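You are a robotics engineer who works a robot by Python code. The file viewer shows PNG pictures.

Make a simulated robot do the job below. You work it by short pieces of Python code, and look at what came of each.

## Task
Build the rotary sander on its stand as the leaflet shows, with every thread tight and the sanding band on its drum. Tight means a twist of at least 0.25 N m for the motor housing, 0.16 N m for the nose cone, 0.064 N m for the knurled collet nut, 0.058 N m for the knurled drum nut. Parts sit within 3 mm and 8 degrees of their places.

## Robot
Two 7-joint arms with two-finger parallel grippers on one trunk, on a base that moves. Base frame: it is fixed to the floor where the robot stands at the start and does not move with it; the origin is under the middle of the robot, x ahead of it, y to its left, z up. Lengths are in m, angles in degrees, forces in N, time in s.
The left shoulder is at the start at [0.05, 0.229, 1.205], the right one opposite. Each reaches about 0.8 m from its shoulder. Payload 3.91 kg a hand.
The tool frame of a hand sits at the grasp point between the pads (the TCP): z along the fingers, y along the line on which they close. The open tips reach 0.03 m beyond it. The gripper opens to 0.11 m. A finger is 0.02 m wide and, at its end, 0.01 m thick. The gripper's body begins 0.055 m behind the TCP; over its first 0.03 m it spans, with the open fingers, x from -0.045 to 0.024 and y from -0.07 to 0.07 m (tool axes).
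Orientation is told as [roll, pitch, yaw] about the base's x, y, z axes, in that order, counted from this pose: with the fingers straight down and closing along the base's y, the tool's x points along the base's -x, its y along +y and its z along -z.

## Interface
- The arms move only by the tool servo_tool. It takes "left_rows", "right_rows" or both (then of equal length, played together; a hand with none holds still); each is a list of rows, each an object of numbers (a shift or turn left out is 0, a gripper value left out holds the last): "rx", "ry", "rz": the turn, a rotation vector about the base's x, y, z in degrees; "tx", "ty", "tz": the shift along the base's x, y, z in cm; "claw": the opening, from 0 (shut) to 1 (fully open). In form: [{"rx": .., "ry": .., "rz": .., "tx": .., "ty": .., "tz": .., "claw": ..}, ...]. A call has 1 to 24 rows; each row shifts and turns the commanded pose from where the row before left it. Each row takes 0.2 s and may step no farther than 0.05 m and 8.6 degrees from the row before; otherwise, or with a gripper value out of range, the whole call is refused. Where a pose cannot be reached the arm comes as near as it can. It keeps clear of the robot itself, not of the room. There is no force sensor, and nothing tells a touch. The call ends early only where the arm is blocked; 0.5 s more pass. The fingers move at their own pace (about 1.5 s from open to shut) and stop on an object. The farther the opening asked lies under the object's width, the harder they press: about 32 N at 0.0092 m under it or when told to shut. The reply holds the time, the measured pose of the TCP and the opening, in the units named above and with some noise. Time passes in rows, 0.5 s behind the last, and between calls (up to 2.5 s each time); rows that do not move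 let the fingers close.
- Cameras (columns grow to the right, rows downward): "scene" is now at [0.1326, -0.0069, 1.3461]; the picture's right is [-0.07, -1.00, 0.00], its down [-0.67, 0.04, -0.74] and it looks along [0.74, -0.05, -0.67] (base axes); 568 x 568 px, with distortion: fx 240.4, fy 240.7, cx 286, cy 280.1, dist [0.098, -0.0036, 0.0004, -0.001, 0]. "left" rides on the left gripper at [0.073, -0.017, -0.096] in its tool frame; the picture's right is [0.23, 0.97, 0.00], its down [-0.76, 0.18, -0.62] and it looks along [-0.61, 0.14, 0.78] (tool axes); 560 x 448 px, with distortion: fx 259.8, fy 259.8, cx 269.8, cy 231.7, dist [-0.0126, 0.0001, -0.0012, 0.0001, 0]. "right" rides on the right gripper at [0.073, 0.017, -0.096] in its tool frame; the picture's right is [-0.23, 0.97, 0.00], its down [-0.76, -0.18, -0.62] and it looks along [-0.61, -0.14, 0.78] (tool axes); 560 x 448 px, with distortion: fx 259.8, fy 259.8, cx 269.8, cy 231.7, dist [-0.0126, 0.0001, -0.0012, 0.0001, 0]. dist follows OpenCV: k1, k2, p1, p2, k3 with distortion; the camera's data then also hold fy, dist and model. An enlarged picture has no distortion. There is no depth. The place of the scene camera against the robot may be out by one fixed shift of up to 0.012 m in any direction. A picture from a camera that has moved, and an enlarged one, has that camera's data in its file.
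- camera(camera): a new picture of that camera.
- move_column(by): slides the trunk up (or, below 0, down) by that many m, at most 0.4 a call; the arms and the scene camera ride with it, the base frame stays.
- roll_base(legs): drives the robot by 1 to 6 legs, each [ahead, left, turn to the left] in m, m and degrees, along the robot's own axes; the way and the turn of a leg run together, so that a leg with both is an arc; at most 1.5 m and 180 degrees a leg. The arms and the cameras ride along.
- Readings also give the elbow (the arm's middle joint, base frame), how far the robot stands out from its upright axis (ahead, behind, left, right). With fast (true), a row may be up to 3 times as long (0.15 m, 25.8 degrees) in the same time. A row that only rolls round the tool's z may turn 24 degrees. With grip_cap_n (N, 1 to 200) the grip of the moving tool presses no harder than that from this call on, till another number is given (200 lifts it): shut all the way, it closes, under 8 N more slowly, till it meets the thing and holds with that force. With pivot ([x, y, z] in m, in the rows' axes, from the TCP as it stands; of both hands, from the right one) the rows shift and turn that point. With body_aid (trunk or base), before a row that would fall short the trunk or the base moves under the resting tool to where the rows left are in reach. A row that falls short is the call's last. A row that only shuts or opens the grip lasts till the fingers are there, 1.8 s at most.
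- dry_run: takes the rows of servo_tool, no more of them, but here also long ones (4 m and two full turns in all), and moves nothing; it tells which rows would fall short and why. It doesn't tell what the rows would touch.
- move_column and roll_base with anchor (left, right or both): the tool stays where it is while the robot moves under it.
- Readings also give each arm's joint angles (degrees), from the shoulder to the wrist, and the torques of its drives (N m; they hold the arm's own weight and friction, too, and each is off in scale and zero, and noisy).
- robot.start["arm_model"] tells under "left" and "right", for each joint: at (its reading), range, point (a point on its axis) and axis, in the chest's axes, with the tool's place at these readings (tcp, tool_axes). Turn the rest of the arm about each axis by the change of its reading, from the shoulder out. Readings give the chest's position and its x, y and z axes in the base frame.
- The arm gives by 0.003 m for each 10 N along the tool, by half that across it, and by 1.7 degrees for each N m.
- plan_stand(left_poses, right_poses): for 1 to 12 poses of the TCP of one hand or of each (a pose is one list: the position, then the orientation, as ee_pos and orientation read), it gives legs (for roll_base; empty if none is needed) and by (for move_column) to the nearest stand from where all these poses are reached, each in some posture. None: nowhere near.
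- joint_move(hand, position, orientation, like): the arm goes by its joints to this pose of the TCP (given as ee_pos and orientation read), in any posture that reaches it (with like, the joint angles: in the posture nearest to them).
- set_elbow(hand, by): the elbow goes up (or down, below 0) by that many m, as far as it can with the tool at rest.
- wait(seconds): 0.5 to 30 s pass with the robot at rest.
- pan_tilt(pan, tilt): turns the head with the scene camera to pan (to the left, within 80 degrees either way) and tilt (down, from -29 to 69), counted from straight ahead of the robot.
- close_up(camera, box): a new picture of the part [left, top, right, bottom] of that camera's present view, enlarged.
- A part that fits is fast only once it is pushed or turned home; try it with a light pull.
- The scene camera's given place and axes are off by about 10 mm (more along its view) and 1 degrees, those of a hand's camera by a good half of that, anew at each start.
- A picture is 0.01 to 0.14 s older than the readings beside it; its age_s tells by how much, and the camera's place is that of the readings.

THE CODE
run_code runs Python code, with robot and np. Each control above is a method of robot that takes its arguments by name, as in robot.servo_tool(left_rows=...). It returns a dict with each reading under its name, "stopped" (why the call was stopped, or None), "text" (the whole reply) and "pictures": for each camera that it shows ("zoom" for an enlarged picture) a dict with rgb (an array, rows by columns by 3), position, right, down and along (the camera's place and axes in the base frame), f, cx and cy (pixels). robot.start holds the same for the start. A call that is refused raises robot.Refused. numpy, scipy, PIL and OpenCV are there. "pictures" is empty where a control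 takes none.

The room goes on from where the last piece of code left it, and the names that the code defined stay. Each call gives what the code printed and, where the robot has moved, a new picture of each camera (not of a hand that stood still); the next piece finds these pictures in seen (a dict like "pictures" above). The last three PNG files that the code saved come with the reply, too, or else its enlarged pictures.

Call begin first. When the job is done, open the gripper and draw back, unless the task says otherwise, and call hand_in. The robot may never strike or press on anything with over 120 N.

Request:
begin()

```text
The code runs in /workdir/runs/start0.
t: 0.0
left_ee_pos: [0.4784, 0.2124, 1.076]
left_orientation: [0.0, 0.0, -0.1]
left_gripper_width: 0.1099
left_joint angles: [91.1, 45.3, -80.5, 97.8, -87.9, 100.1, -127.3]
left_joint torques: [12.39, 0.59, 5.67, -0.59, -0.04, 0.29, 0.22]
left_elbow: [0.2827, 0.4363, 1.2135]
right_ee_pos: [0.3979, -0.1243, 1.1675]
right_orientation: [0.2, 0.1, -0.1]
right_gripper_width: 0.1101
right_joint angles: [103.4, 36.0, -77.3, 107.2, -72.9, 105.9, -105.1]
right_joint torques: [12.94, 0.53, 3.5, -1.86, -0.02, -0.15, 0.09]
right_elbow: [0.3031, -0.3959, 1.2702]
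trunk travel left (down, up): [-0.425, 0.078]
robot x, y, heading: [0.0008, 0.0012, 0.1]
stands out: [0.524, 0.295, 0.502, 0.459]
chest position: [-0.0004, 0.0004, 1.2036]
chest axes: [[1.0, 0.0, 0.0], [0.0, 1.0, 0.0], [0.0, 0.0, 1.0]]
head pan, tilt: [-3.8, 42.2]
at 0 s; pictures: scene, right, left
```

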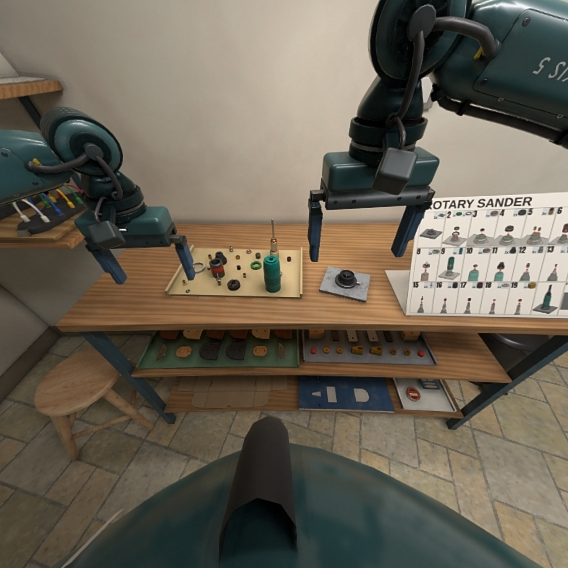

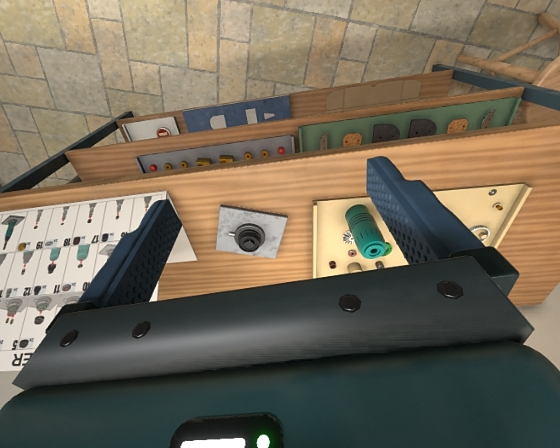

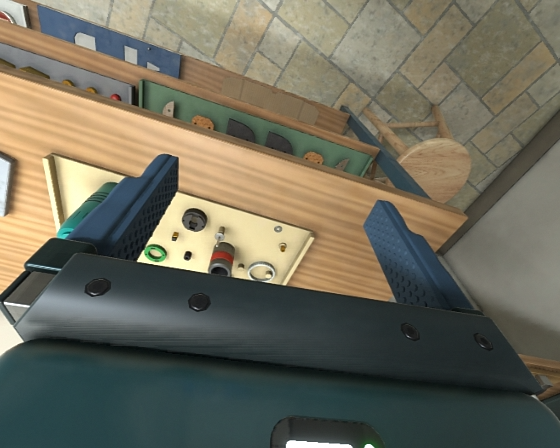

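```python
print({k:v for k,v in robot.start.items() if k not in('pictures','text')})
r=robot.pan_tilt(pan=-40,tilt=35)
print(r['text'])
```

```text
{'stopped': None, 't': 0.0, 'left_ee_pos': [0.4784, 0.2124, 1.076], 'left_orientation': [0.0, 0.0, -0.1], 'left_gripper_width': 0.1099, 'left_joint angles': [91.1, 45.3, -80.5, 97.8, -87.9, 100.1, -127.3], 'left_joint torques': [12.39, 0.59, 5.67, -0.59, -0.04, 0.29, 0.22], 'left_elbow': [0.2827, 0.4363, 1.2135], 'right_ee_pos': [0.3979, -0.1243, 1.1675], 'right_orientation': [0.2, 0.1, -0.1], 'right_gripper_width': 0.1101, 'right_joint angles': [103.4, 36.0, -77.3, 107.2, -72.9, 105.9, -105.1], 'right_joint torques': [12.94, 0.53, 3.5, -1.86, -0.02, -0.15, 0.09], 'right_elbow': [0.3031, -0.3959, 1.2702], 'trunk travel left (down, up)': [-0.425, 0.078], 'robot x, y, heading': [0.0008, 0.0012, 0.1], 'stands out': [0.524, 0.295, 0.502, 0.459], 'chest position': [-0.0004, 0.0004, 1.2036], 'chest axes': [[1.0, 0.0, 0.0], [0.0, 1.0, 0.0], [0.0, 0.0, 1.0]], 'head pan, tilt': [-3.8, 42.2], 'arm_model': {'left': {'at': [91.09, 45.35, -80.5, 97.76, -87.86, 100.06, -127.31], 'range': [[-66.0, 170.0], [-23.0, 147.0], [-147.0, 147.0], [2.0, 144.0], [-164.0, 164.0], [-115.0, 115.0], [-172.0, 172.0]], 'point': [[0.05, 0.1646, 0.0], [0.05, 0.229, 0.0], [0.1153, 0.2952, 0.0012], [0.2818, 0.4357, 0.0077], [0.3549, 0.3727, 0.0252], [0.4767, 0.213, 0.0609], [0.4768, 0.213, 0.0059]], 'axis': [[0.0, -1.0, 0.0], [-0.019, 0.0, 0.9998], [-0.7027, -0.7114, -0.0133], [0.1361, -0.116, -0.9839], [-0.5971, 0.7829, -0.1749], [0.7951, 0.6065, 0.0005], [-0.0006, -0.0001, 1.0]], 'slides': [False, False, False, False, False, False, False], 'tcp': [0.4768, 0.213, -0.1291], 'tool_axes': [[-1.0, -0.0005, -0.0006], [-0.0005, 1.0, 0.0001], [0.0006, 0.0001, -1.0]]},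 'right': {'at': [103.39, 36.05, -77.34, 107.16, -72.92, 105.92, -105.1], 'range': [[-66.0, 170.0], [-23.0, 147.0], [-147.0, 147.0], [2.0, 144.0], [-164.0, 164.0], [-115.0, 115.0], [-172.0, 172.0]], 'point': [[0.05, -0.1646, 0.0], [0.05, -0.229, 0.0], [0.1231, -0.2837, 0.0174], [0.304, -0.3957, 0.065], [0.3463, -0.3132, 0.097], [0.3979, -0.124, 0.1533], [0.3979, -0.1239, 0.0983]], 'axis': [[0.0, -1.0, 0.0], [0.2316, 0.0, -0.9728], [0.7865, -0.5885, 0.1873], [-0.3515, -0.1772, 0.9193], [0.2531, 0.9274, 0.2755], [-0.9648, 0.2629, 0.0013], [-0.0009, 0.0015, -1.0]], 'slides': [False, False, False, False, False, False, False], 'tcp': [0.3978, -0.1238, -0.0367], 'tool_axes': [[-1.0, 0.0026, 0.0009], [0.0026, 1.0, 0.0015], [-0.0009, 0.0015, -1.0]]}}}
t: 1.4
left_ee_pos: [0.4784, 0.2125, 1.076]
left_orientation: [0.0, 0.0, -0.1]
left_gripper_width: 0.1099
left_joint angles: [91.1, 45.4, -80.5, 97.8, -87.9, 100.1, -127.3]
left_joint torques: [11.96, 0.73, 6.27, -0.38, -0.07, 0.22, 0.11]
left_elbow: [0.2827, 0.4363, 1.2135]
right_ee_pos: [0.3979, -0.1243, 1.1675]
right_orientation: [0.2, 0.1, -0.1]
right_gripper_width: 0.1101
right_joint angles: [103.4, 36.1, -77.3, 107.2, -72.9, 105.9, -105.1]
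right_joint torques: [12.96, -0.22, 3.63, -1.8, 0.03, -0.12, 0.03]
right_elbow: [0.3031, -0.3959, 1.2702]
trunk travel left (down, up): [-0.425, 0.078]
robot x, y, heading: [0.0008, 0.0012, 0.1]
stands out: [0.524, 0.295, 0.502, 0.459]
chest position: [-0.0004, 0.0004, 1.2036]
chest axes: [[1.0, 0.0, 0.0], [0.0, 1.0, 0.0], [0.0, 0.0, 1.0]]
head pan, tilt: [-39.9, 35.0]
at 1 s; pictures: scene
```

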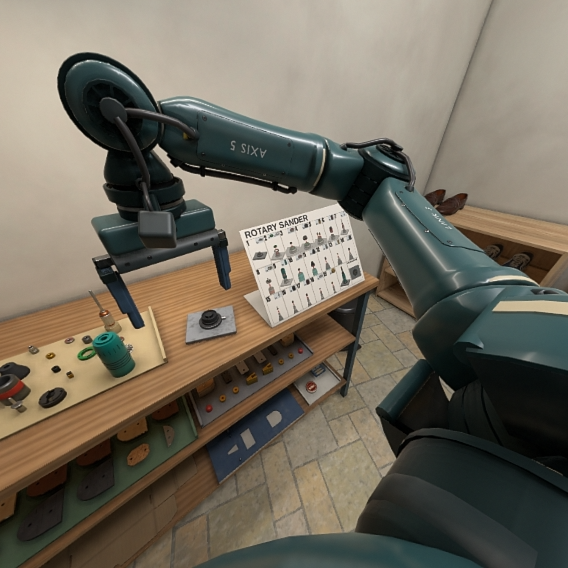

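```python
from PIL import Image
import cv2
def save(p,name):
    Image.fromarray(p['rgb'] if isinstance(p,dict) else p).save(name)
r=robot.close_up(camera='scene',box=[235,195,375,335])
print(r['text']); print({k:v for k,v in r['pictures']['zoom'].items() if k!='rgb'}, r['pictures']['zoom']['rgb'].shape)
```

```text
4.10 times; it has an f, cx and cy of its own
{'position': array([ 0.1139, -0.0707,  1.3596]), 'right': array([-0.6411, -0.7674,  0.    ]), 'down': array([-0.4402,  0.3678, -0.8191]), 'along': array([ 0.6286, -0.5252, -0.5736]), 'f': 985.0, 'cx': 207.6, 'cy': 344.4, 'age_s': 0.033} (568, 568, 3)
at 1 s; pictures: 004_zoom.png
```

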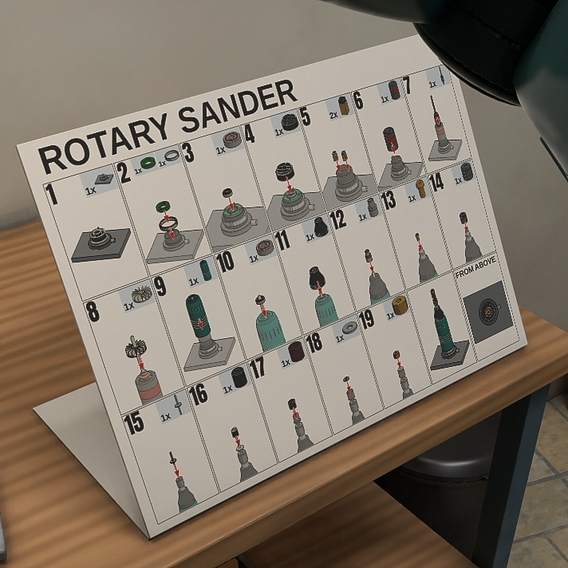

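```python
r=robot.pan_tilt(pan=5,tilt=45)
save(r['pictures']['scene'],'s.png')
r=robot.close_up(camera='scene',box=[190,200,340,350])
save(r['pictures']['zoom'],'a.png')
r=robot.close_up(camera='scene',box=[320,220,420,320])
save(r['pictures']['zoom'],'b.png')
```

```text
Traceback (most recent call last):
  File "code3", line 2, in <module>
    save(r['pictures']['scene'],'s.png')
         ~~~~~~~~~~~~~^^^^^^^^^
KeyError: 'scene'
at 3 s; pictures: scene
```

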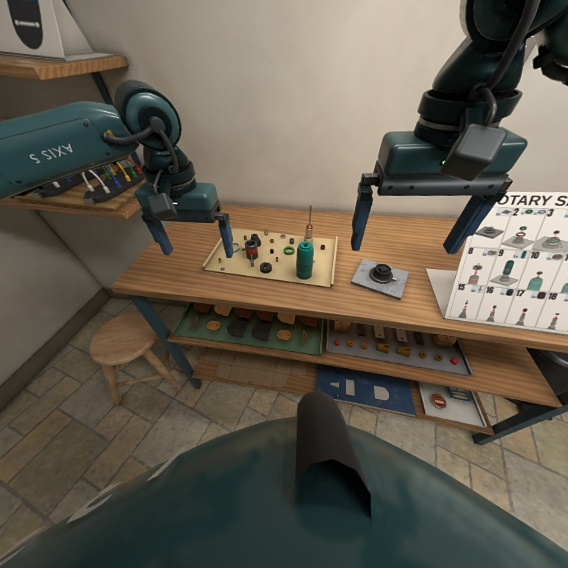

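```python
r=robot.close_up(camera='scene',box=[200,200,295,295])
save(r['pictures']['zoom'],'a.png'); A=r['pictures']['zoom']
r=robot.close_up(camera='scene',box=[255,200,350,295])
save(r['pictures']['zoom'],'b.png'); B=r['pictures']['zoom']
r=robot.close_up(camera='scene',box=[335,230,430,325])
save(r['pictures']['zoom'],'c.png'); C=r['pictures']['zoom']
for p in (A,B,C): print({k:v for k,v in p.items() if k!='rgb'})
```

```text
{'position': array([0.1295, 0.0087, 1.3413]), 'right': array([ 0.0869, -0.9962,  0.    ]), 'down': array([-0.7034, -0.0614, -0.7081]), 'along': array([ 0.7055,  0.0615, -0.7061]), 'f': 1451.4, 'cx': 512.8, 'cy': 477.9, 'age_s': 0.019}
{'position': array([0.1295, 0.0087, 1.3413]), 'right': array([ 0.0869, -0.9962,  0.    ]), 'down': array([-0.7034, -0.0614, -0.7081]), 'along': array([ 0.7055,  0.0615, -0.7061]), 'f': 1444.7, 'cx': 185.5, 'cy': 477.0, 'age_s': 0.019}
{'position': array([0.1295, 0.0087, 1.3413]), 'right': array([ 0.0869, -0.9962,  0.    ]), 'down': array([-0.7034, -0.0614, -0.7081]), 'along': array([ 0.7055,  0.0615, -0.7061]), 'f': 1450.3, 'cx': -284.1, 'cy': 299.5, 'age_s': 0.019}
at 3 s; pictures: a.png, b.png, c.png
```

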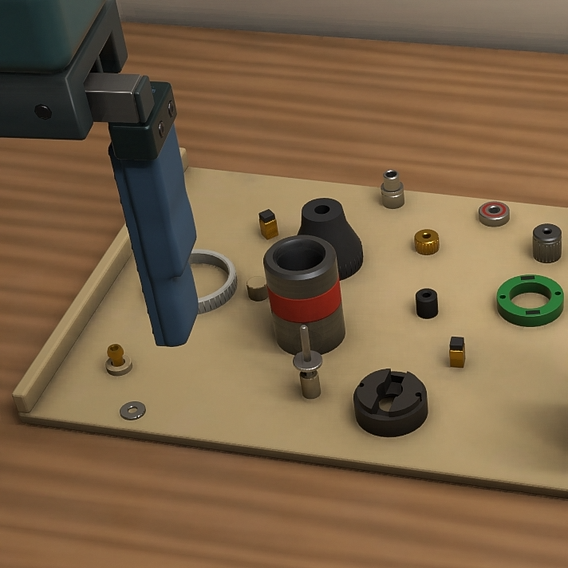

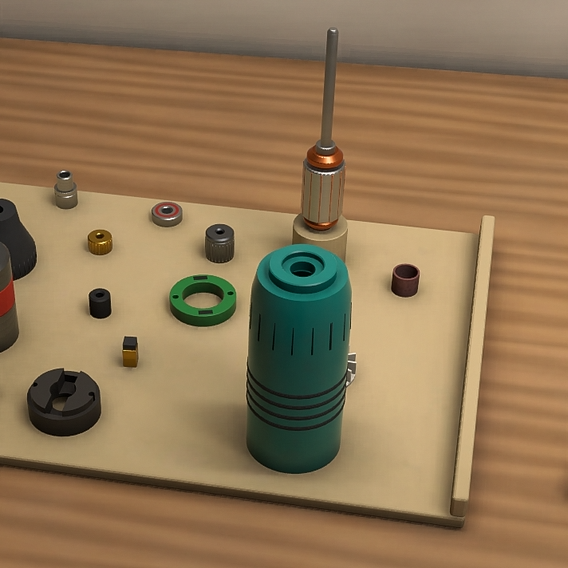

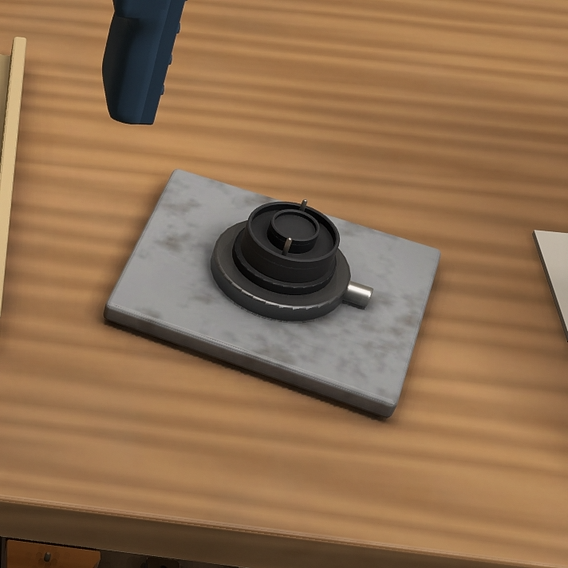

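```python
from scipy.spatial.transform import Rotation as Rot
def ray(p,u,v):
    d=np.array(p['along'])+(u-p['cx'])/p['f']*np.array(p['right'])+(v-p['cy'])/p['f']*np.array(p['down'])
    return np.array(p['position'],float), d/np.linalg.norm(d)
def proj(p,X):
    d=np.array(X)-np.array(p['position'])
    z=d@np.array(p['along'])
    return np.array([p['cx']+p['f']*(d@np.array(p['right']))/z, p['cy']+p['f']*(d@np.array(p['down']))/z])
def onz(p,u,v,z):
    o,d=ray(p,u,v); return o+d*(z-o[2])/d[2]
def tri(obs):
    A=np.zeros((3,3)); b=np.zeros(3); rs=[]
    for p,u,v in obs:
        o,d=ray(p,u,v); M=np.eye(3)-np.outer(d,d); A+=M; b+=M@o; rs.append((o,M))
    X=np.linalg.solve(A,b)
    return X,[round(float(np.linalg.norm(M@(X-o)))*1000,2) for o,M in rs]
def cu(cam,box,name=None):
    r=robot.close_up(camera=cam,box=[float(b) for b in box]); p=r['pictures']['zoom']
    if name: save(p,name)
    return p
def info(p): print({k:v for k,v in p.items() if k!='rgb'},p['rgb'].shape)
np.set_printoptions(precision=4,suppress=True,linewidth=160)
D=cu('right',[195,185,305,273],'a.png'); info(D)
E=cu('left',[130,180,330,340],'b.png'); info(E)
info(seen['scene'])
r=robot.close_up(camera='scene',box=[335,230,430,325]); print(r.keys())
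r=robot.camera(camera='left'); print(r.keys()); info(r['pictures']['left'])
```

```text
{'position': array([ 0.3248, -0.1073,  1.2657]), 'right': array([0.2286, 0.9736, 0.0011]), 'down': array([ 0.7611, -0.1794,  0.6233]), 'along': array([ 0.6069, -0.1418, -0.782 ]), 'f': 1313.1, 'cx': 380.0, 'cy': 236.0, 'age_s': 0.035} (445, 560, 3)
{'position': array([0.4043, 0.1964, 1.1703]), 'right': array([-0.2283,  0.9736,  0.0003]), 'down': array([0.762 , 0.1785, 0.6225]), 'along': array([ 0.6061,  0.1423, -0.7825]), 'f': 718.9, 'cx': 391.1, 'cy': 143.1, 'age_s': 0.028} (445, 560, 3)
{'position': array([0.1295, 0.0087, 1.3413]), 'right': array([ 0.0869, -0.9962,  0.    ]), 'down': array([-0.7034, -0.0614, -0.7081]), 'along': array([ 0.7055,  0.0615, -0.7061]), 'f': 240.4, 'cx': 286.0, 'cy': 280.1, 'fy': 240.7, 'dist': array([ 0.098 , -0.0036,  0.0004, -0.001 ,  0.    ]), 'model': 'radial', 'age_s': 0.019} (568, 568, 3)
dict_keys(['stopped', 'text', '6.03 times; it has an f, cx and cy of its own', 'pictures'])
dict_keys(['stopped', 'text', 'taken', 'pictures'])
{'position': array([0.4043, 0.1964, 1.1703]), 'right': array([-0.2283,  0.9736,  0.0003]), 'down': array([0.762 , 0.1785, 0.6225]), 'along': array([ 0.6061,  0.1423, -0.7825]), 'f': 259.8, 'cx': 269.8, 'cy': 231.7, 'fy': 259.8, 'dist': array([-0.0126,  0.0001, -0.0012,  0.0001,  0.    ]), 'model': 'radial', 'age_s': 0.028} (448, 560, 3)
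at 3 s; pictures: a.png, b.png
```

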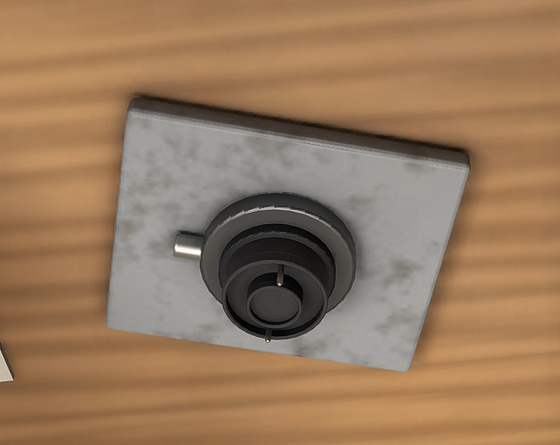

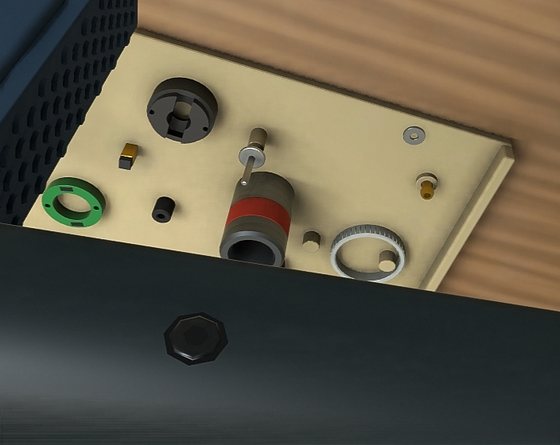

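```python
print(tri([(C,105,312),(D,469,158)]))
print(tri([(C,394,407),(D,130,104)]))
print(tri([(C,440,252),(D,108,328)]))
print(tri([(C,176,170),(D,409,371)]))
print(tri([(C,295,226),(D,275,305)]))
print(tri([(A,133,410),(E,414,135)]))
print(tri([(A,531,295),(E,73,204)]))
print(tri([(A,426,295),(E,162,214)]))
```

```text
(array([ 0.6181, -0.1358,  0.8553]), [5.4, 5.4])
(array([ 0.5481, -0.2435,  0.8816]), [4.79, 4.79])
(array([ 0.6421, -0.2855,  0.8859]), [5.32, 5.32])
(array([ 0.7215, -0.182 ,  0.8584]), [5.83, 5.83])
(array([ 0.6328, -0.2136,  0.903 ]), [5.79, 5.79])
(array([0.6736, 0.2657, 0.8211]), [9.78, 9.78])
(array([0.7899, 0.059 , 0.8178]), [9.31, 9.31])
(array([0.7819, 0.1191, 0.8206]), [8.86, 8.86])
at 3 s; pictures: none, as the robot has not moved
```

```python
R0=np.diag([-1.,1,-1])
def o2R(o): return Rot.from_euler('xyz',o,degrees=True).as_matrix()@R0
def R2o(R): return Rot.from_matrix(R@R0.T).as_euler('xyz',degrees=True)
ST={}
def upd(r):
    for k,v in r.items():
        if k not in('pictures','text'): ST[k]=v
    return r
upd(robot.start)
def pose(h): return np.array(ST[h+'_ee_pos'],float), o2R(ST[h+'_orientation'])
Z=dict(position=np.array([ 0.1139, -0.0707,  1.3596]),right=np.array([-0.6411, -0.7674,  0.]),down=np.array([-0.4402,  0.3678, -0.8191]),along=np.array([ 0.6286, -0.5252, -0.5736]),f=985.0,cx=207.6,cy=344.4)
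for z in (0.82,0.85):
    print(onz(Z,152,537,z),onz(Z,526,345,z),onz(Z,33,408,z))
bl=onz(Z,152,537,.84); br=onz(Z,526,345,.84)
e=(br-bl)/np.linalg.norm(br-bl)
# top left: on the ray, at the same e coordinate
o,d=ray(Z,17,143); t=((bl-o)@e)/(d@e); print(o+t*d, e)
o,d=ray(Z,445,30); t=((br-o)@e)/(d@e); print(o+t*d)
```

```text
[ 0.5395 -0.3722  0.82  ] [ 0.5097 -0.7973  0.82  ] [ 0.7287 -0.3854  0.82  ]
[ 0.5158 -0.3554  0.85  ] [ 0.4877 -0.7569  0.85  ] [ 0.6945 -0.3679  0.85  ]
[ 0.675  -0.3716  1.0892] [-0.0699 -0.9976  0.    ]
[ 0.6411 -0.7806  1.0918]
at 3 s; pictures: none, as the robot has not moved
```

```python
def mkrows(p0,Ra,p1,Rb,step=0.04,rstep=7.,claw=None,nmin=1):
    dp=np.array(p1)-p0; rv=Rot.from_matrix(Rb@Ra.T).as_rotvec(degrees=True)
    n=int(max(nmin,np.ceil(np.linalg.norm(dp)/step-1e-9),np.ceil(np.linalg.norm(rv)/rstep-1e-9)))
    row=dict(tx=dp[0]*100/n,ty=dp[1]*100/n,tz=dp[2]*100/n,rx=rv[0]/n,ry=rv[1]/n,rz=rv[2]/n)
    row={k:float(v) for k,v in row.items()}
    if claw is not None: row['claw']=float(claw)
    return [dict(row) for _ in range(n)]
def play(h,rows,**kw):
    r=None
    for i in range(0,len(rows),24):
        r=upd(robot.servo_tool(**{h+'_rows':rows[i:i+24]},**kw))
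        if r['stopped']: print('STOPPED',r['stopped']); break
    return r
def show(h): print(h,ST[h+'_ee_pos'],ST[h+'_orientation'],'w',ST[h+'_gripper_width'],'q',ST[h+'_joint angles'],'t',ST['t'])
p,R=pose('right')
rows=mkrows(p,R,[0.43,-0.55,1.11],o2R([0,-40,10]))
print(robot.dry_run(right_rows=rows)['text'])
r=play('right',rows); print(r['text'])
```

```text
right hand would fall short: row 10, 11 (row 10: joint 7 at its end (1 is at the shoulder); short by 0.042 m and 4.0 degrees; another posture of the arm reaches the last pose; with body_aid the robot looks for a place from which the rows are in reach)
t: 5.4
left_ee_pos: [0.4784, 0.2125, 1.0765]
left_orientation: [0.0, -0.1, -0.1]
left_gripper_width: 0.1099
left_joint angles: [91.6, 45.2, -80.2, 97.5, -87.4, 100.6, -127.3]
left_joint torques: [11.92, 0.46, 5.4, -0.82, -0.09, 0.19, 0.08]
left_elbow: [0.2796, 0.434, 1.211]
right_ee_pos: [0.4236, -0.4704, 1.1212]
right_orientation: [0.8, -32.8, 7.1]
right_gripper_width: 0.1101
right_joint angles: [92.7, 96.0, -77.2, 110.0, -88.3, 72.0, -172.6]
right_joint torques: [4.21, -0.38, 4.06, -1.2, -0.08, -0.77, 0.08]
right_elbow: [0.04, -0.5401, 1.2053]
right hand out of reach, approached as far as the arm can: row 10 (row 10: joint 7 at its end (1 is at the shoulder); short by 0.041 m and 4.0 degrees)
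right joints allow a turn about the tool's z of: [340.0, 0.0]
trunk travel left (down, up): [-0.425, 0.078]
robot x, y, heading: [0.0008, 0.0012, 0.1]
stands out: [0.524, 0.295, 0.502, 0.594]
chest position: [-0.0002, -0.0006, 1.1998]
chest axes: [[1.0, 0.0, 0.0001], [0.0, 1.0, -0.0001], [-0.0001, 0.0001, 1.0]]
head pan, tilt: [5.0, 44.9]
at 5 s; pictures: scene, right
```

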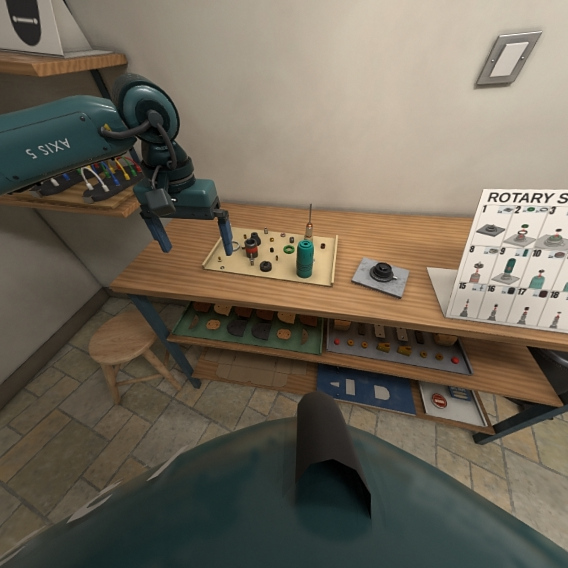

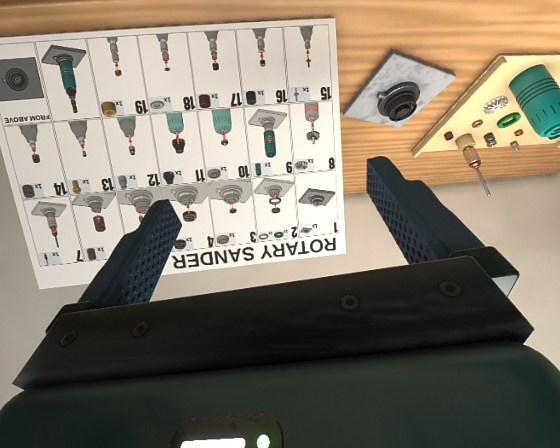

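```python
def cur(cam,box,name):
    p=cu(cam,box); im=np.ascontiguousarray(p['rgb'][::-1,::-1]); Image.fromarray(im).resize((im.shape[1]*3//2,im.shape[0]*3//2),Image.LANCZOS).save(name); return p
cur('right',[245,168,345,248],'a.png')
cur('right',[165,168,265,248],'b.png')
cur('right',[235,95,345,183],'c.png')
```

```text
at 5 s; pictures: a.png, b.png, c.png
```

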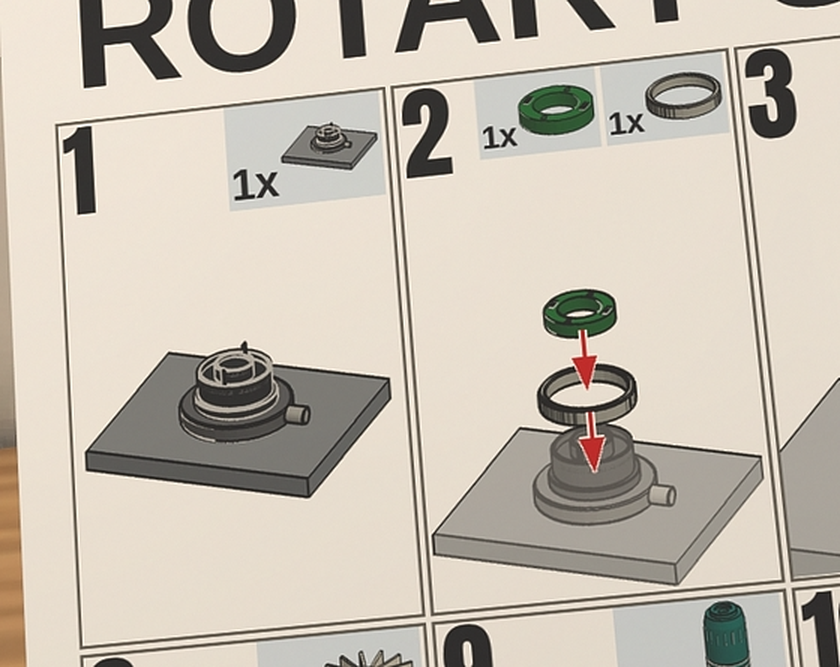

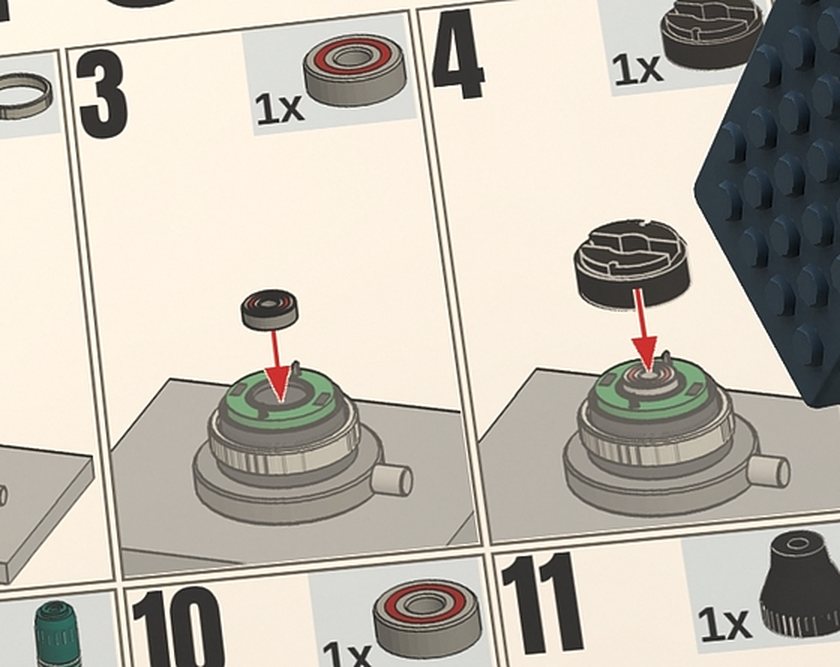

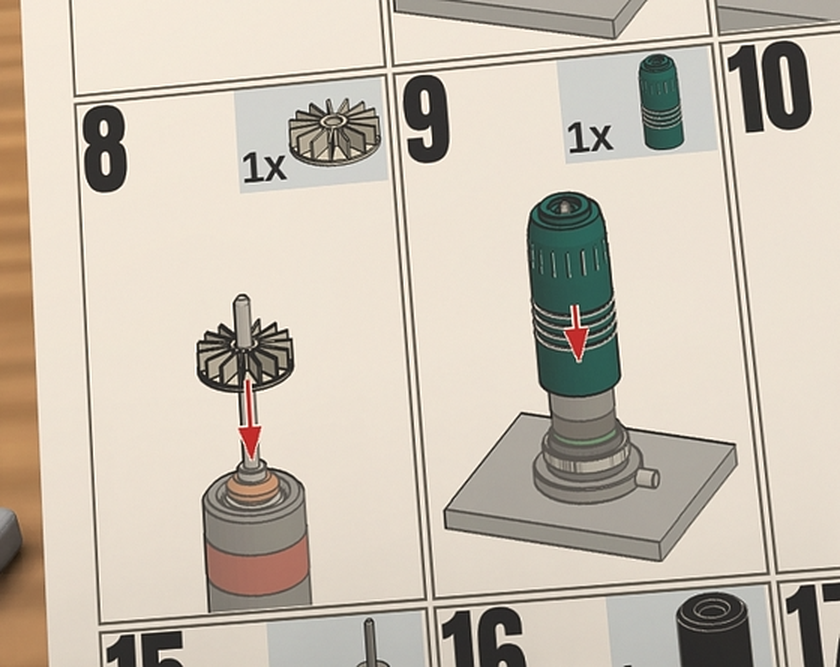

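```python
cur('right',[145,100,255,188],'a.png')
cur('right',[5,105,155,205],'b.png')
cur('right',[225,15,345,111],'c.png')
```

```text
at 5 s; pictures: a.png, b.png, c.png
```

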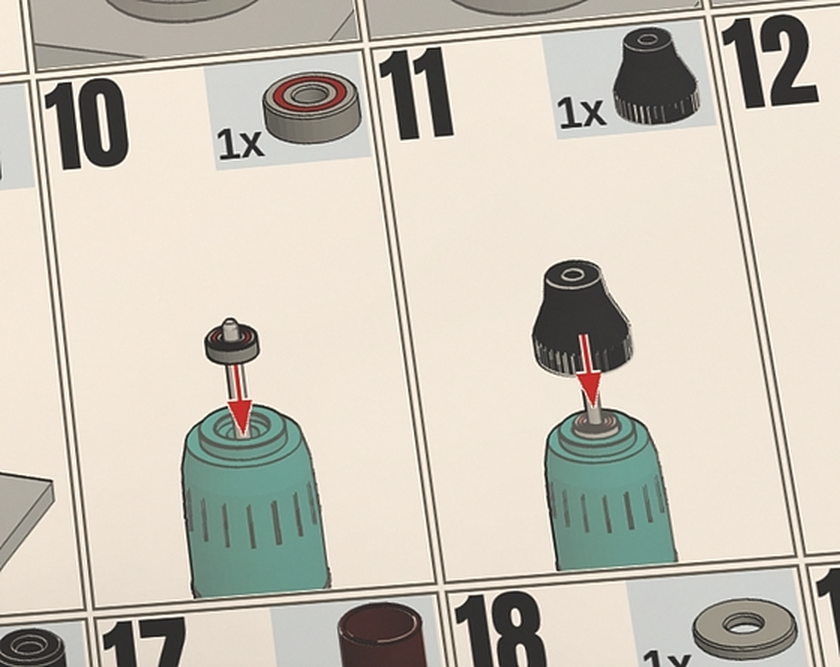

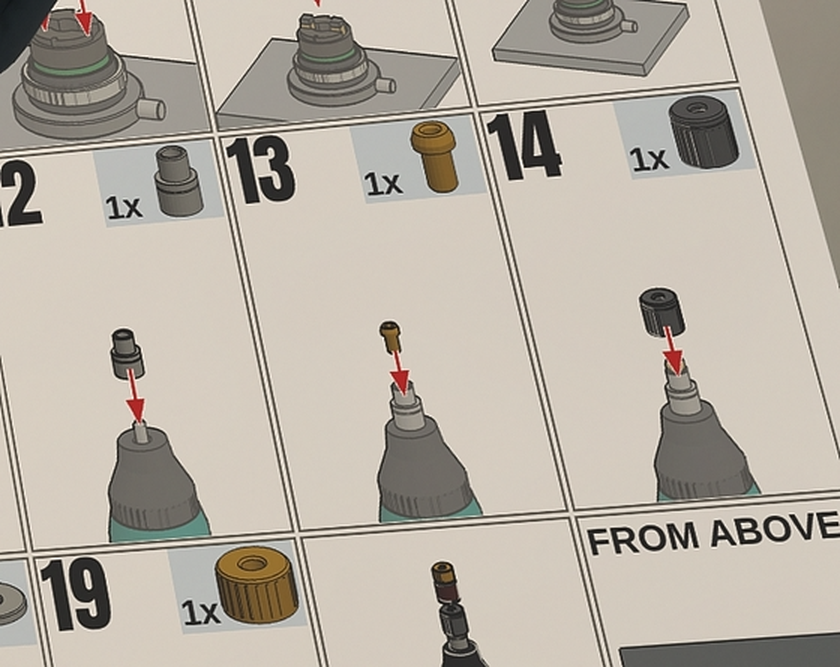

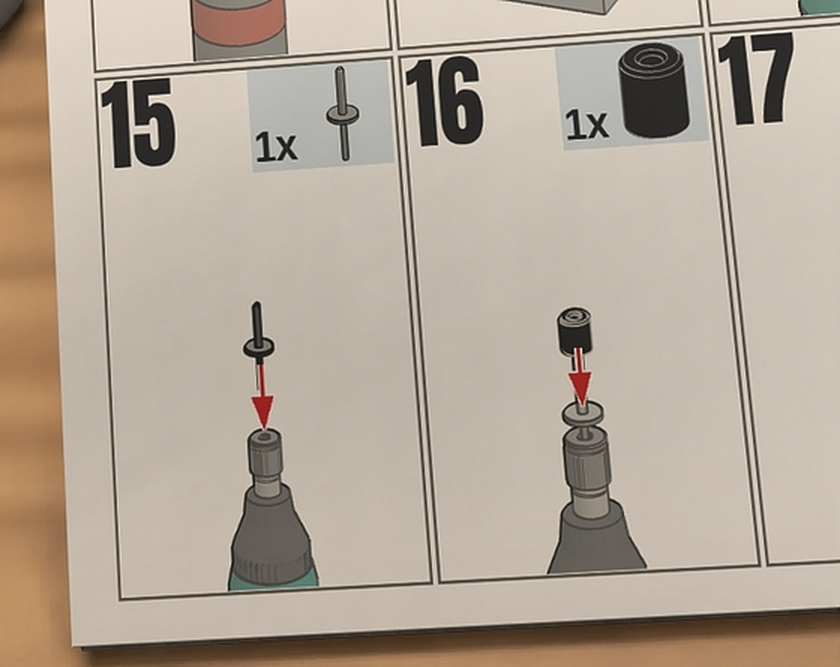

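```python
cur('right',[85,25,245,125],'a.png')
cur('right',[0,30,110,128],'b.png')
cur('right',[15,180,145,275],'c.png')
```

```text
at 5 s; pictures: a.png, b.png, c.png
```

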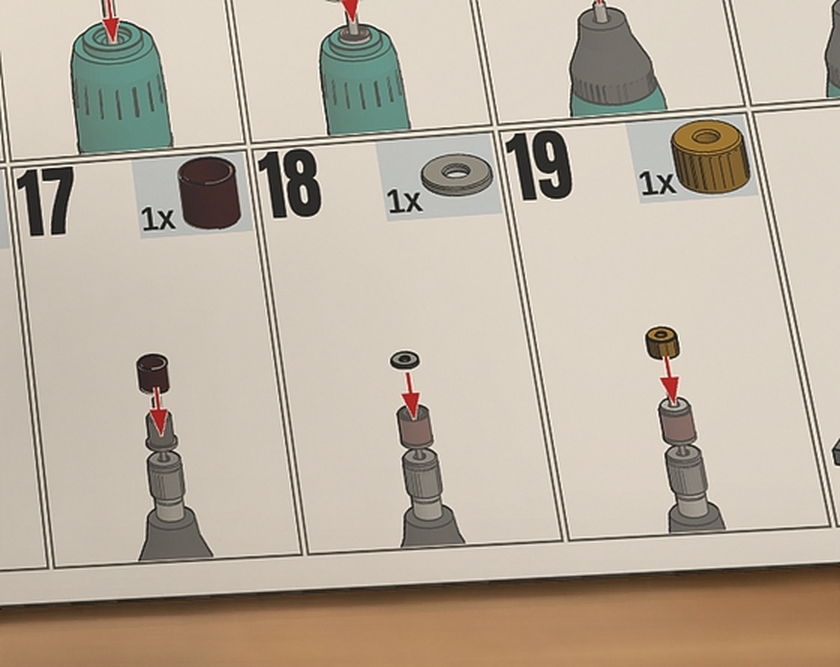

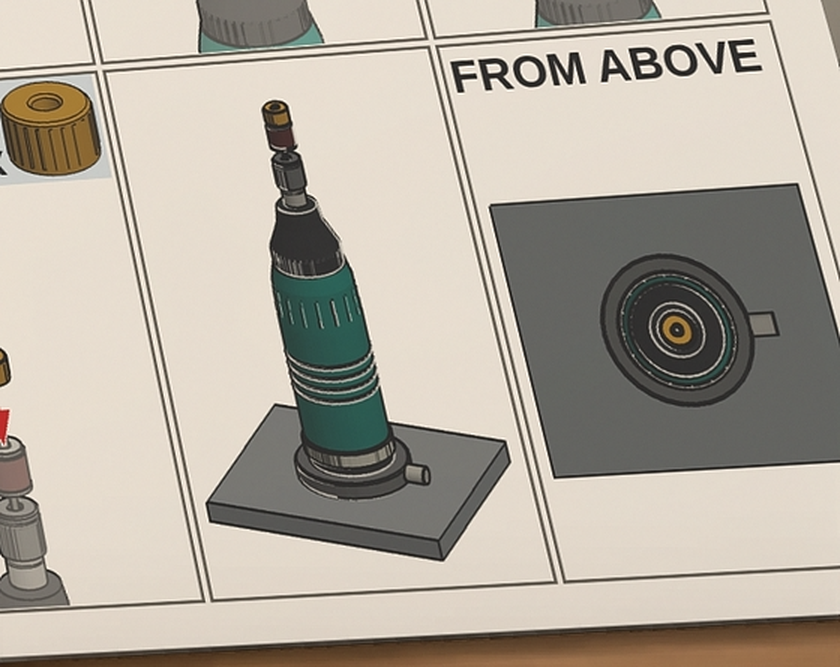

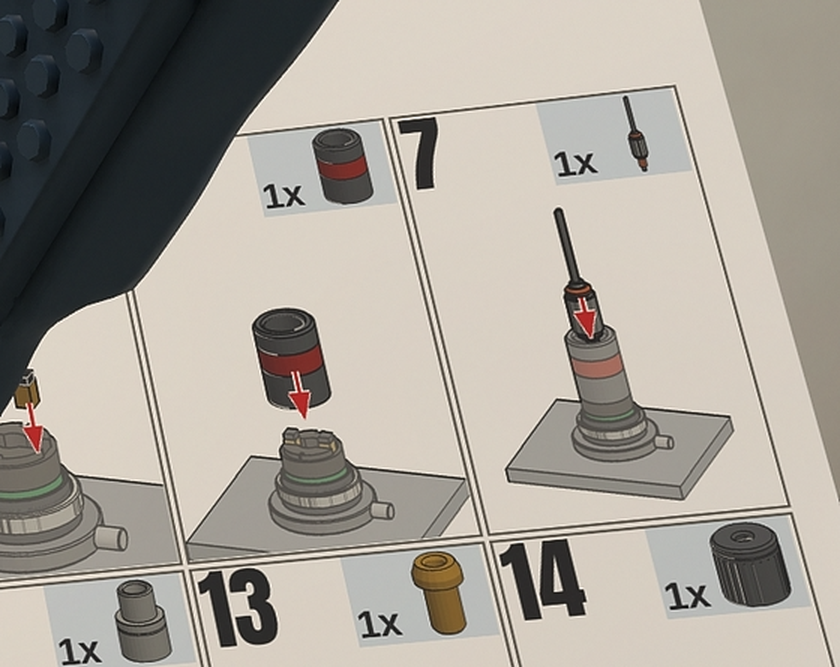

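```python
p,R=pose('right')
r=play('right',mkrows(p,R,p+np.array([0.075,-0.04,0.055]),o2R([0,-33,12]))); show('right')
```

```text
right [0.4286, -0.4703, 1.1262] [0.1, -32.7, 7.5] w 0.1101 q [93.0, 94.9, -76.0, 109.1, -88.5, 73.5, -172.5] t 6.1
at 6 s; pictures: scene, right
```

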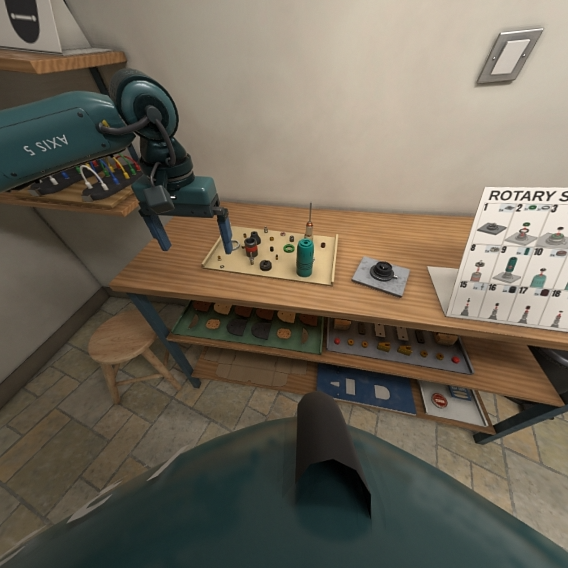

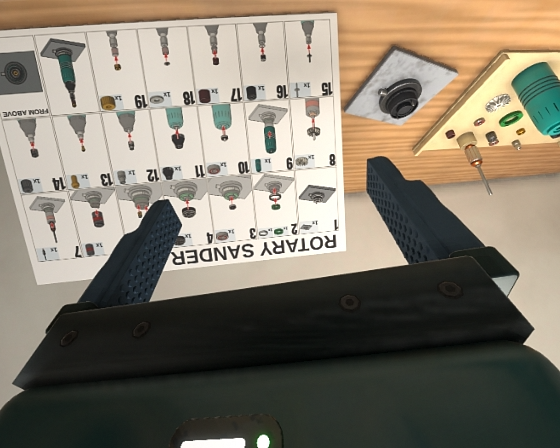

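```python
print(r['text'][-700:]); print([k for k in r.keys()])
KNOWN=set(robot.start.keys())
def play(h,rows,**kw):
    r=None
    for i in range(0,len(rows),24):
        r=upd(robot.servo_tool(**{h+'_rows':rows[i:i+24]},**kw))
        ex=[k for k in r if k not in KNOWN and 'joints allow' not in k]
        if r['stopped'] or ex:
            print('NOTE',r['stopped'],{k:r[k] for k in ex})
            if r['stopped'] or any('reach' in k for k in ex): break
    return r
p,R=pose('right')
r=play('right',mkrows(p,R,p+np.array([0.085,-0.05,0.045]),o2R([0,-33,-12]))); show('right')
```

```text
[0.1, -32.7, 7.5]
right_gripper_width: 0.1101
right_joint angles: [93.0, 94.9, -76.0, 109.1, -88.5, 73.5, -172.5]
right_joint torques: [4.45, -0.21, 4.04, -0.88, -0.06, -0.57, 0.07]
right_elbow: [0.0445, -0.5386, 1.202]
right hand out of reach, approached as far as the arm can: row 1 (row 1: joint 7 at its end (1 is at the shoulder); short by 0.029 m and 2.0 degrees)
right joints allow a turn about the tool's z of: [340.0, 0.0]
trunk travel left (down, up): [-0.42, 0.083]
robot x, y, heading: [0.0008, 0.0012, 0.1]
stands out: [0.524, 0.295, 0.501, 0.594]
chest position: [-0.0001, 0.0001, 1.195]
chest axes: [[1.0, 0.0, 0.0001], [0.0, 1.0, 0.0], [-0.0001, 0.0, 1.0]]
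head pan, tilt: [5.0, 44.9]
['stopped', 'text', 't', 'left_ee_pos', 'left_orientation', 'left_gripper_width', 'left_joint angles', 'left_joint torques', 'left_elbow', 'right_ee_pos', 'right_orientation', 'right_gripper_width', 'right_joint angles', 'right_joint torques', 'right_elbow', 'right hand out of reach, approached as far as the arm can', "right joints allow a turn about the tool's z of", 'trunk travel left (down, up)', 'robot x, y, heading', 'stands out', 'chest position', 'chest axes', 'head pan, tilt', 'pictures']
right [0.5107, -0.5206, 1.1694] [0.6, -33.0, -12.6] w 0.1101 q [95.1, 77.9, -73.1, 87.6, -101.4, 80.9, -159.1] t 7.3
at 7 s; pictures: scene, right
```

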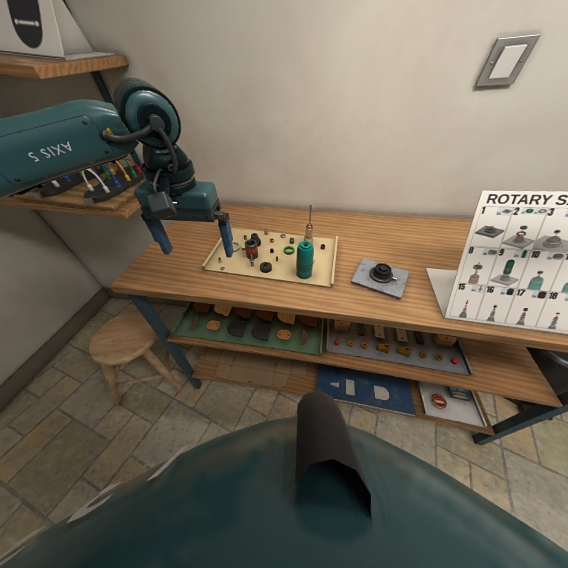

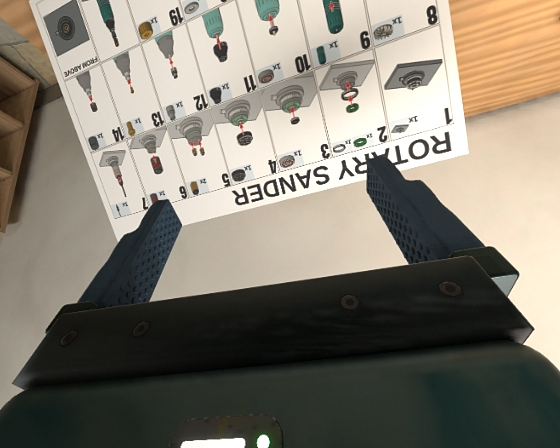

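```python
cur('right',[160,95,275,200],'a.png')
cur('right',[115,110,210,186],'b.png')
cur('right',[260,60,385,160],'c.png')
```

```text
at 7 s; pictures: a.png, b.png, c.png
```

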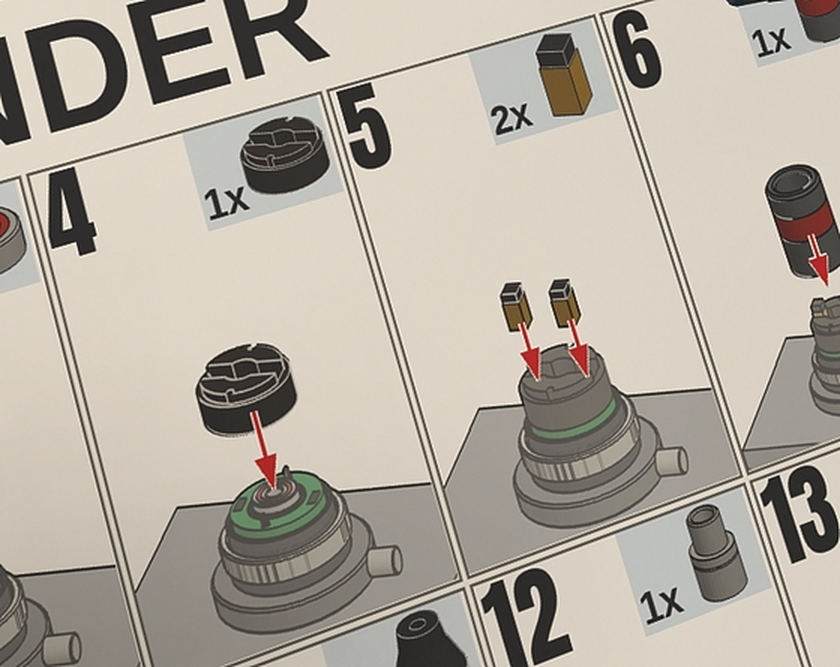

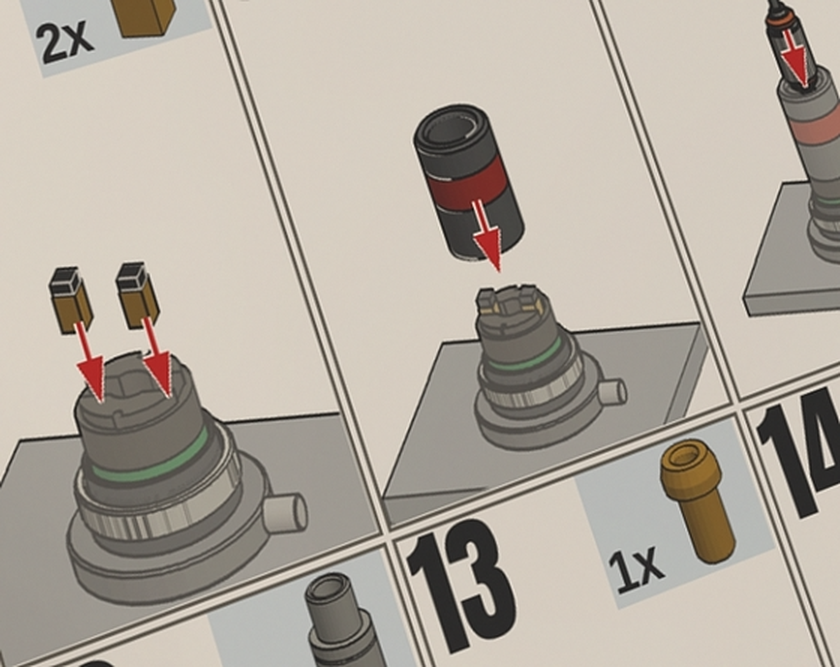

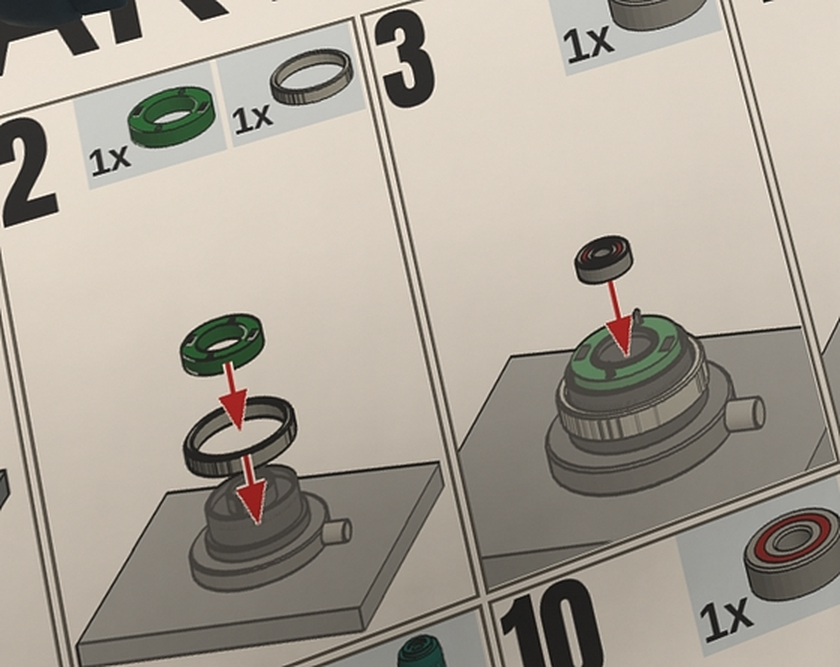

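```python
def goto(h,pos,ori,**kw):
    p,R=pose(h); Rb=o2R(ori) if np.ndim(ori)==1 else ori
    return play(h,mkrows(p,R,pos,Rb,**kw))
goto('right',[0.42,-0.35,1.12],[0,-10,-40]); show('right')
goto('right',[0.40,-0.25,1.10],[0,0,-90]); show('right')
```

```text
right [0.4227, -0.3502, 1.1182] [-0.2, -10.1, -39.7] w 0.1101 q [92.6, 69.4, -74.2, 112.1, -92.6, 105.4, -99.1] t 9.0
right [0.3995, -0.2521, 1.1029] [-0.2, -0.1, -90.1] w 0.1101 q [94.0, 58.7, -77.3, 114.7, -81.1, 103.8, -32.7] t 11.1
at 11 s; pictures: scene, right
```

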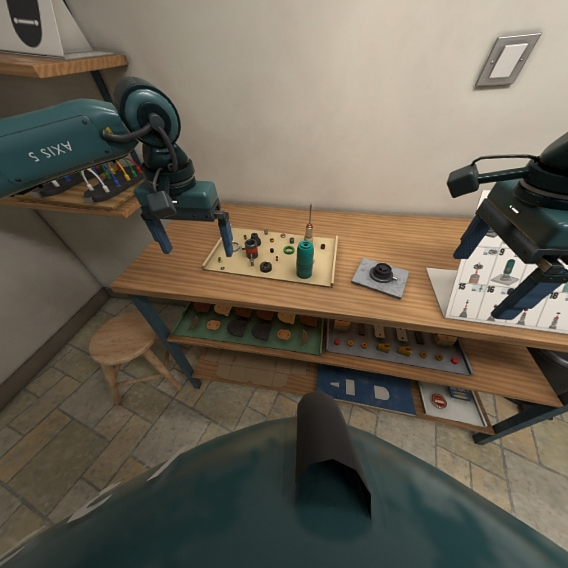

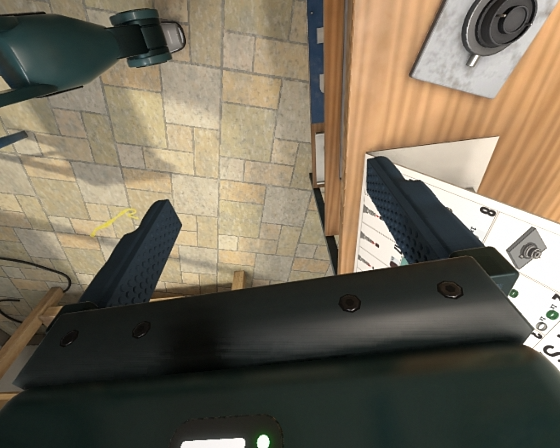

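```python
P=seen['right']; info(P)
print('foot',onz(P,186,35,0.03),onz(P,160,35,0.1))
for uv in [(352,5),(343,150),(338,250)]: print('edge',onz(P,*uv,0.84))
for uv in [(324,5),(325,150)]: print('shelf',onz(P,*uv,0.5))
for uv in [(307,5),(311,150)]: print('low',onz(P,*uv,0.2))
print(tri([(P,412,76),(D,130,104)]),tri([(P,494,97),(D,108,328)]))
poses=[[0.80,0.12,0.86,0,0,0],[0.68,0.28,0.86,0,0,0],[0.8,-0.04,0.86,0,0,0],[0.65,-0.22,0.88,0,0,0],[0.65,-0.22,1.12,0,0,0]]
print(robot.plan_stand(left_poses=poses)['text'])
```

```text
{'position': array([ 0.4173, -0.1769,  1.1984]), 'right': array([ 0.9739, -0.227 , -0.0017]), 'down': array([-0.1763, -0.761 ,  0.6244]), 'along': array([-0.143 , -0.6078, -0.7811]), 'f': 259.8, 'cx': 269.8, 'cy': 231.7, 'fy': 259.8, 'dist': array([-0.0126,  0.0001, -0.0012,  0.0001,  0.    ]), 'model': 'radial', 'age_s': 0.05} (448, 560, 3)
foot [ 0.1156 -0.1381  0.03  ] [ 0.0482 -0.1205  0.1   ]
edge [ 0.5035 -0.1811  0.84  ]
edge [ 0.4858 -0.3354  0.84  ]
edge [ 0.466  -0.5272  0.84  ]
shelf [ 0.53   -0.1722  0.5   ]
shelf [ 0.5026 -0.4745  0.5   ]
low [ 0.5304 -0.159   0.2   ]
low [ 0.4856 -0.5899  0.2   ]
(array([ 0.571 , -0.263 ,  0.8391]), [0.51, 0.51]) (array([ 0.6487, -0.2962,  0.8747]), [0.67, 0.67])
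legs: [[0.225, -0.075, 0.0], [0.0, 0.0, -30.0]]
by: 0.0
at 11 s; pictures: scene
```

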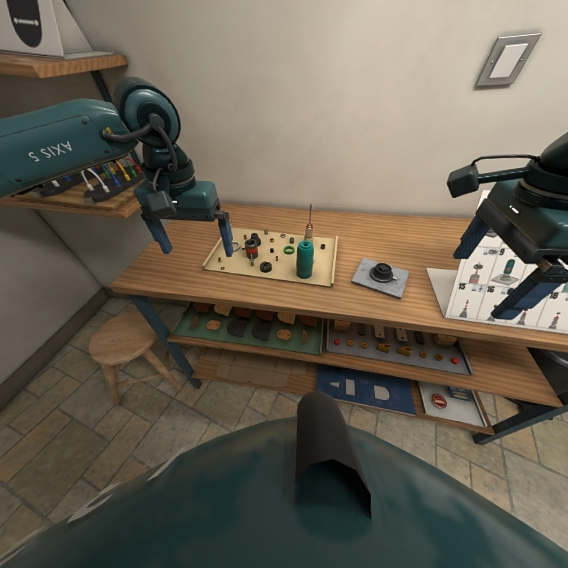

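```python
goto('right',[0.33,-0.25,1.12],[-25,0,-90]); show('right')
P=robot.camera(camera='right')['pictures']['right']; save(P,'a.png')
goto('right',[0.33,-0.28,1.12],[35,0,-90]); show('right')
P2=robot.camera(camera='right')['pictures']['right']; save(P2,'b.png')
```

```text
right [0.332, -0.2491, 1.1189] [-25.0, 0.2, -90.1] w 0.1101 q [102.6, 58.4, -89.5, 112.8, -57.5, 110.9, -29.2] t 12.4
NOTE None {'right hand out of reach, approached as far as the arm can': 'row 8 (row 8: joint 4 at its end (1 is at the shoulder); short by 0.003 m and 5.0 degrees)'}
right [0.3286, -0.2737, 1.1203] [23.6, 0.2, -90.1] w 0.1101 q [104.7, 81.0, -81.0, 144.2, -90.6, 91.1, -26.8] t 14.3
at 14 s; pictures: scene, right, a.png, b.png
```

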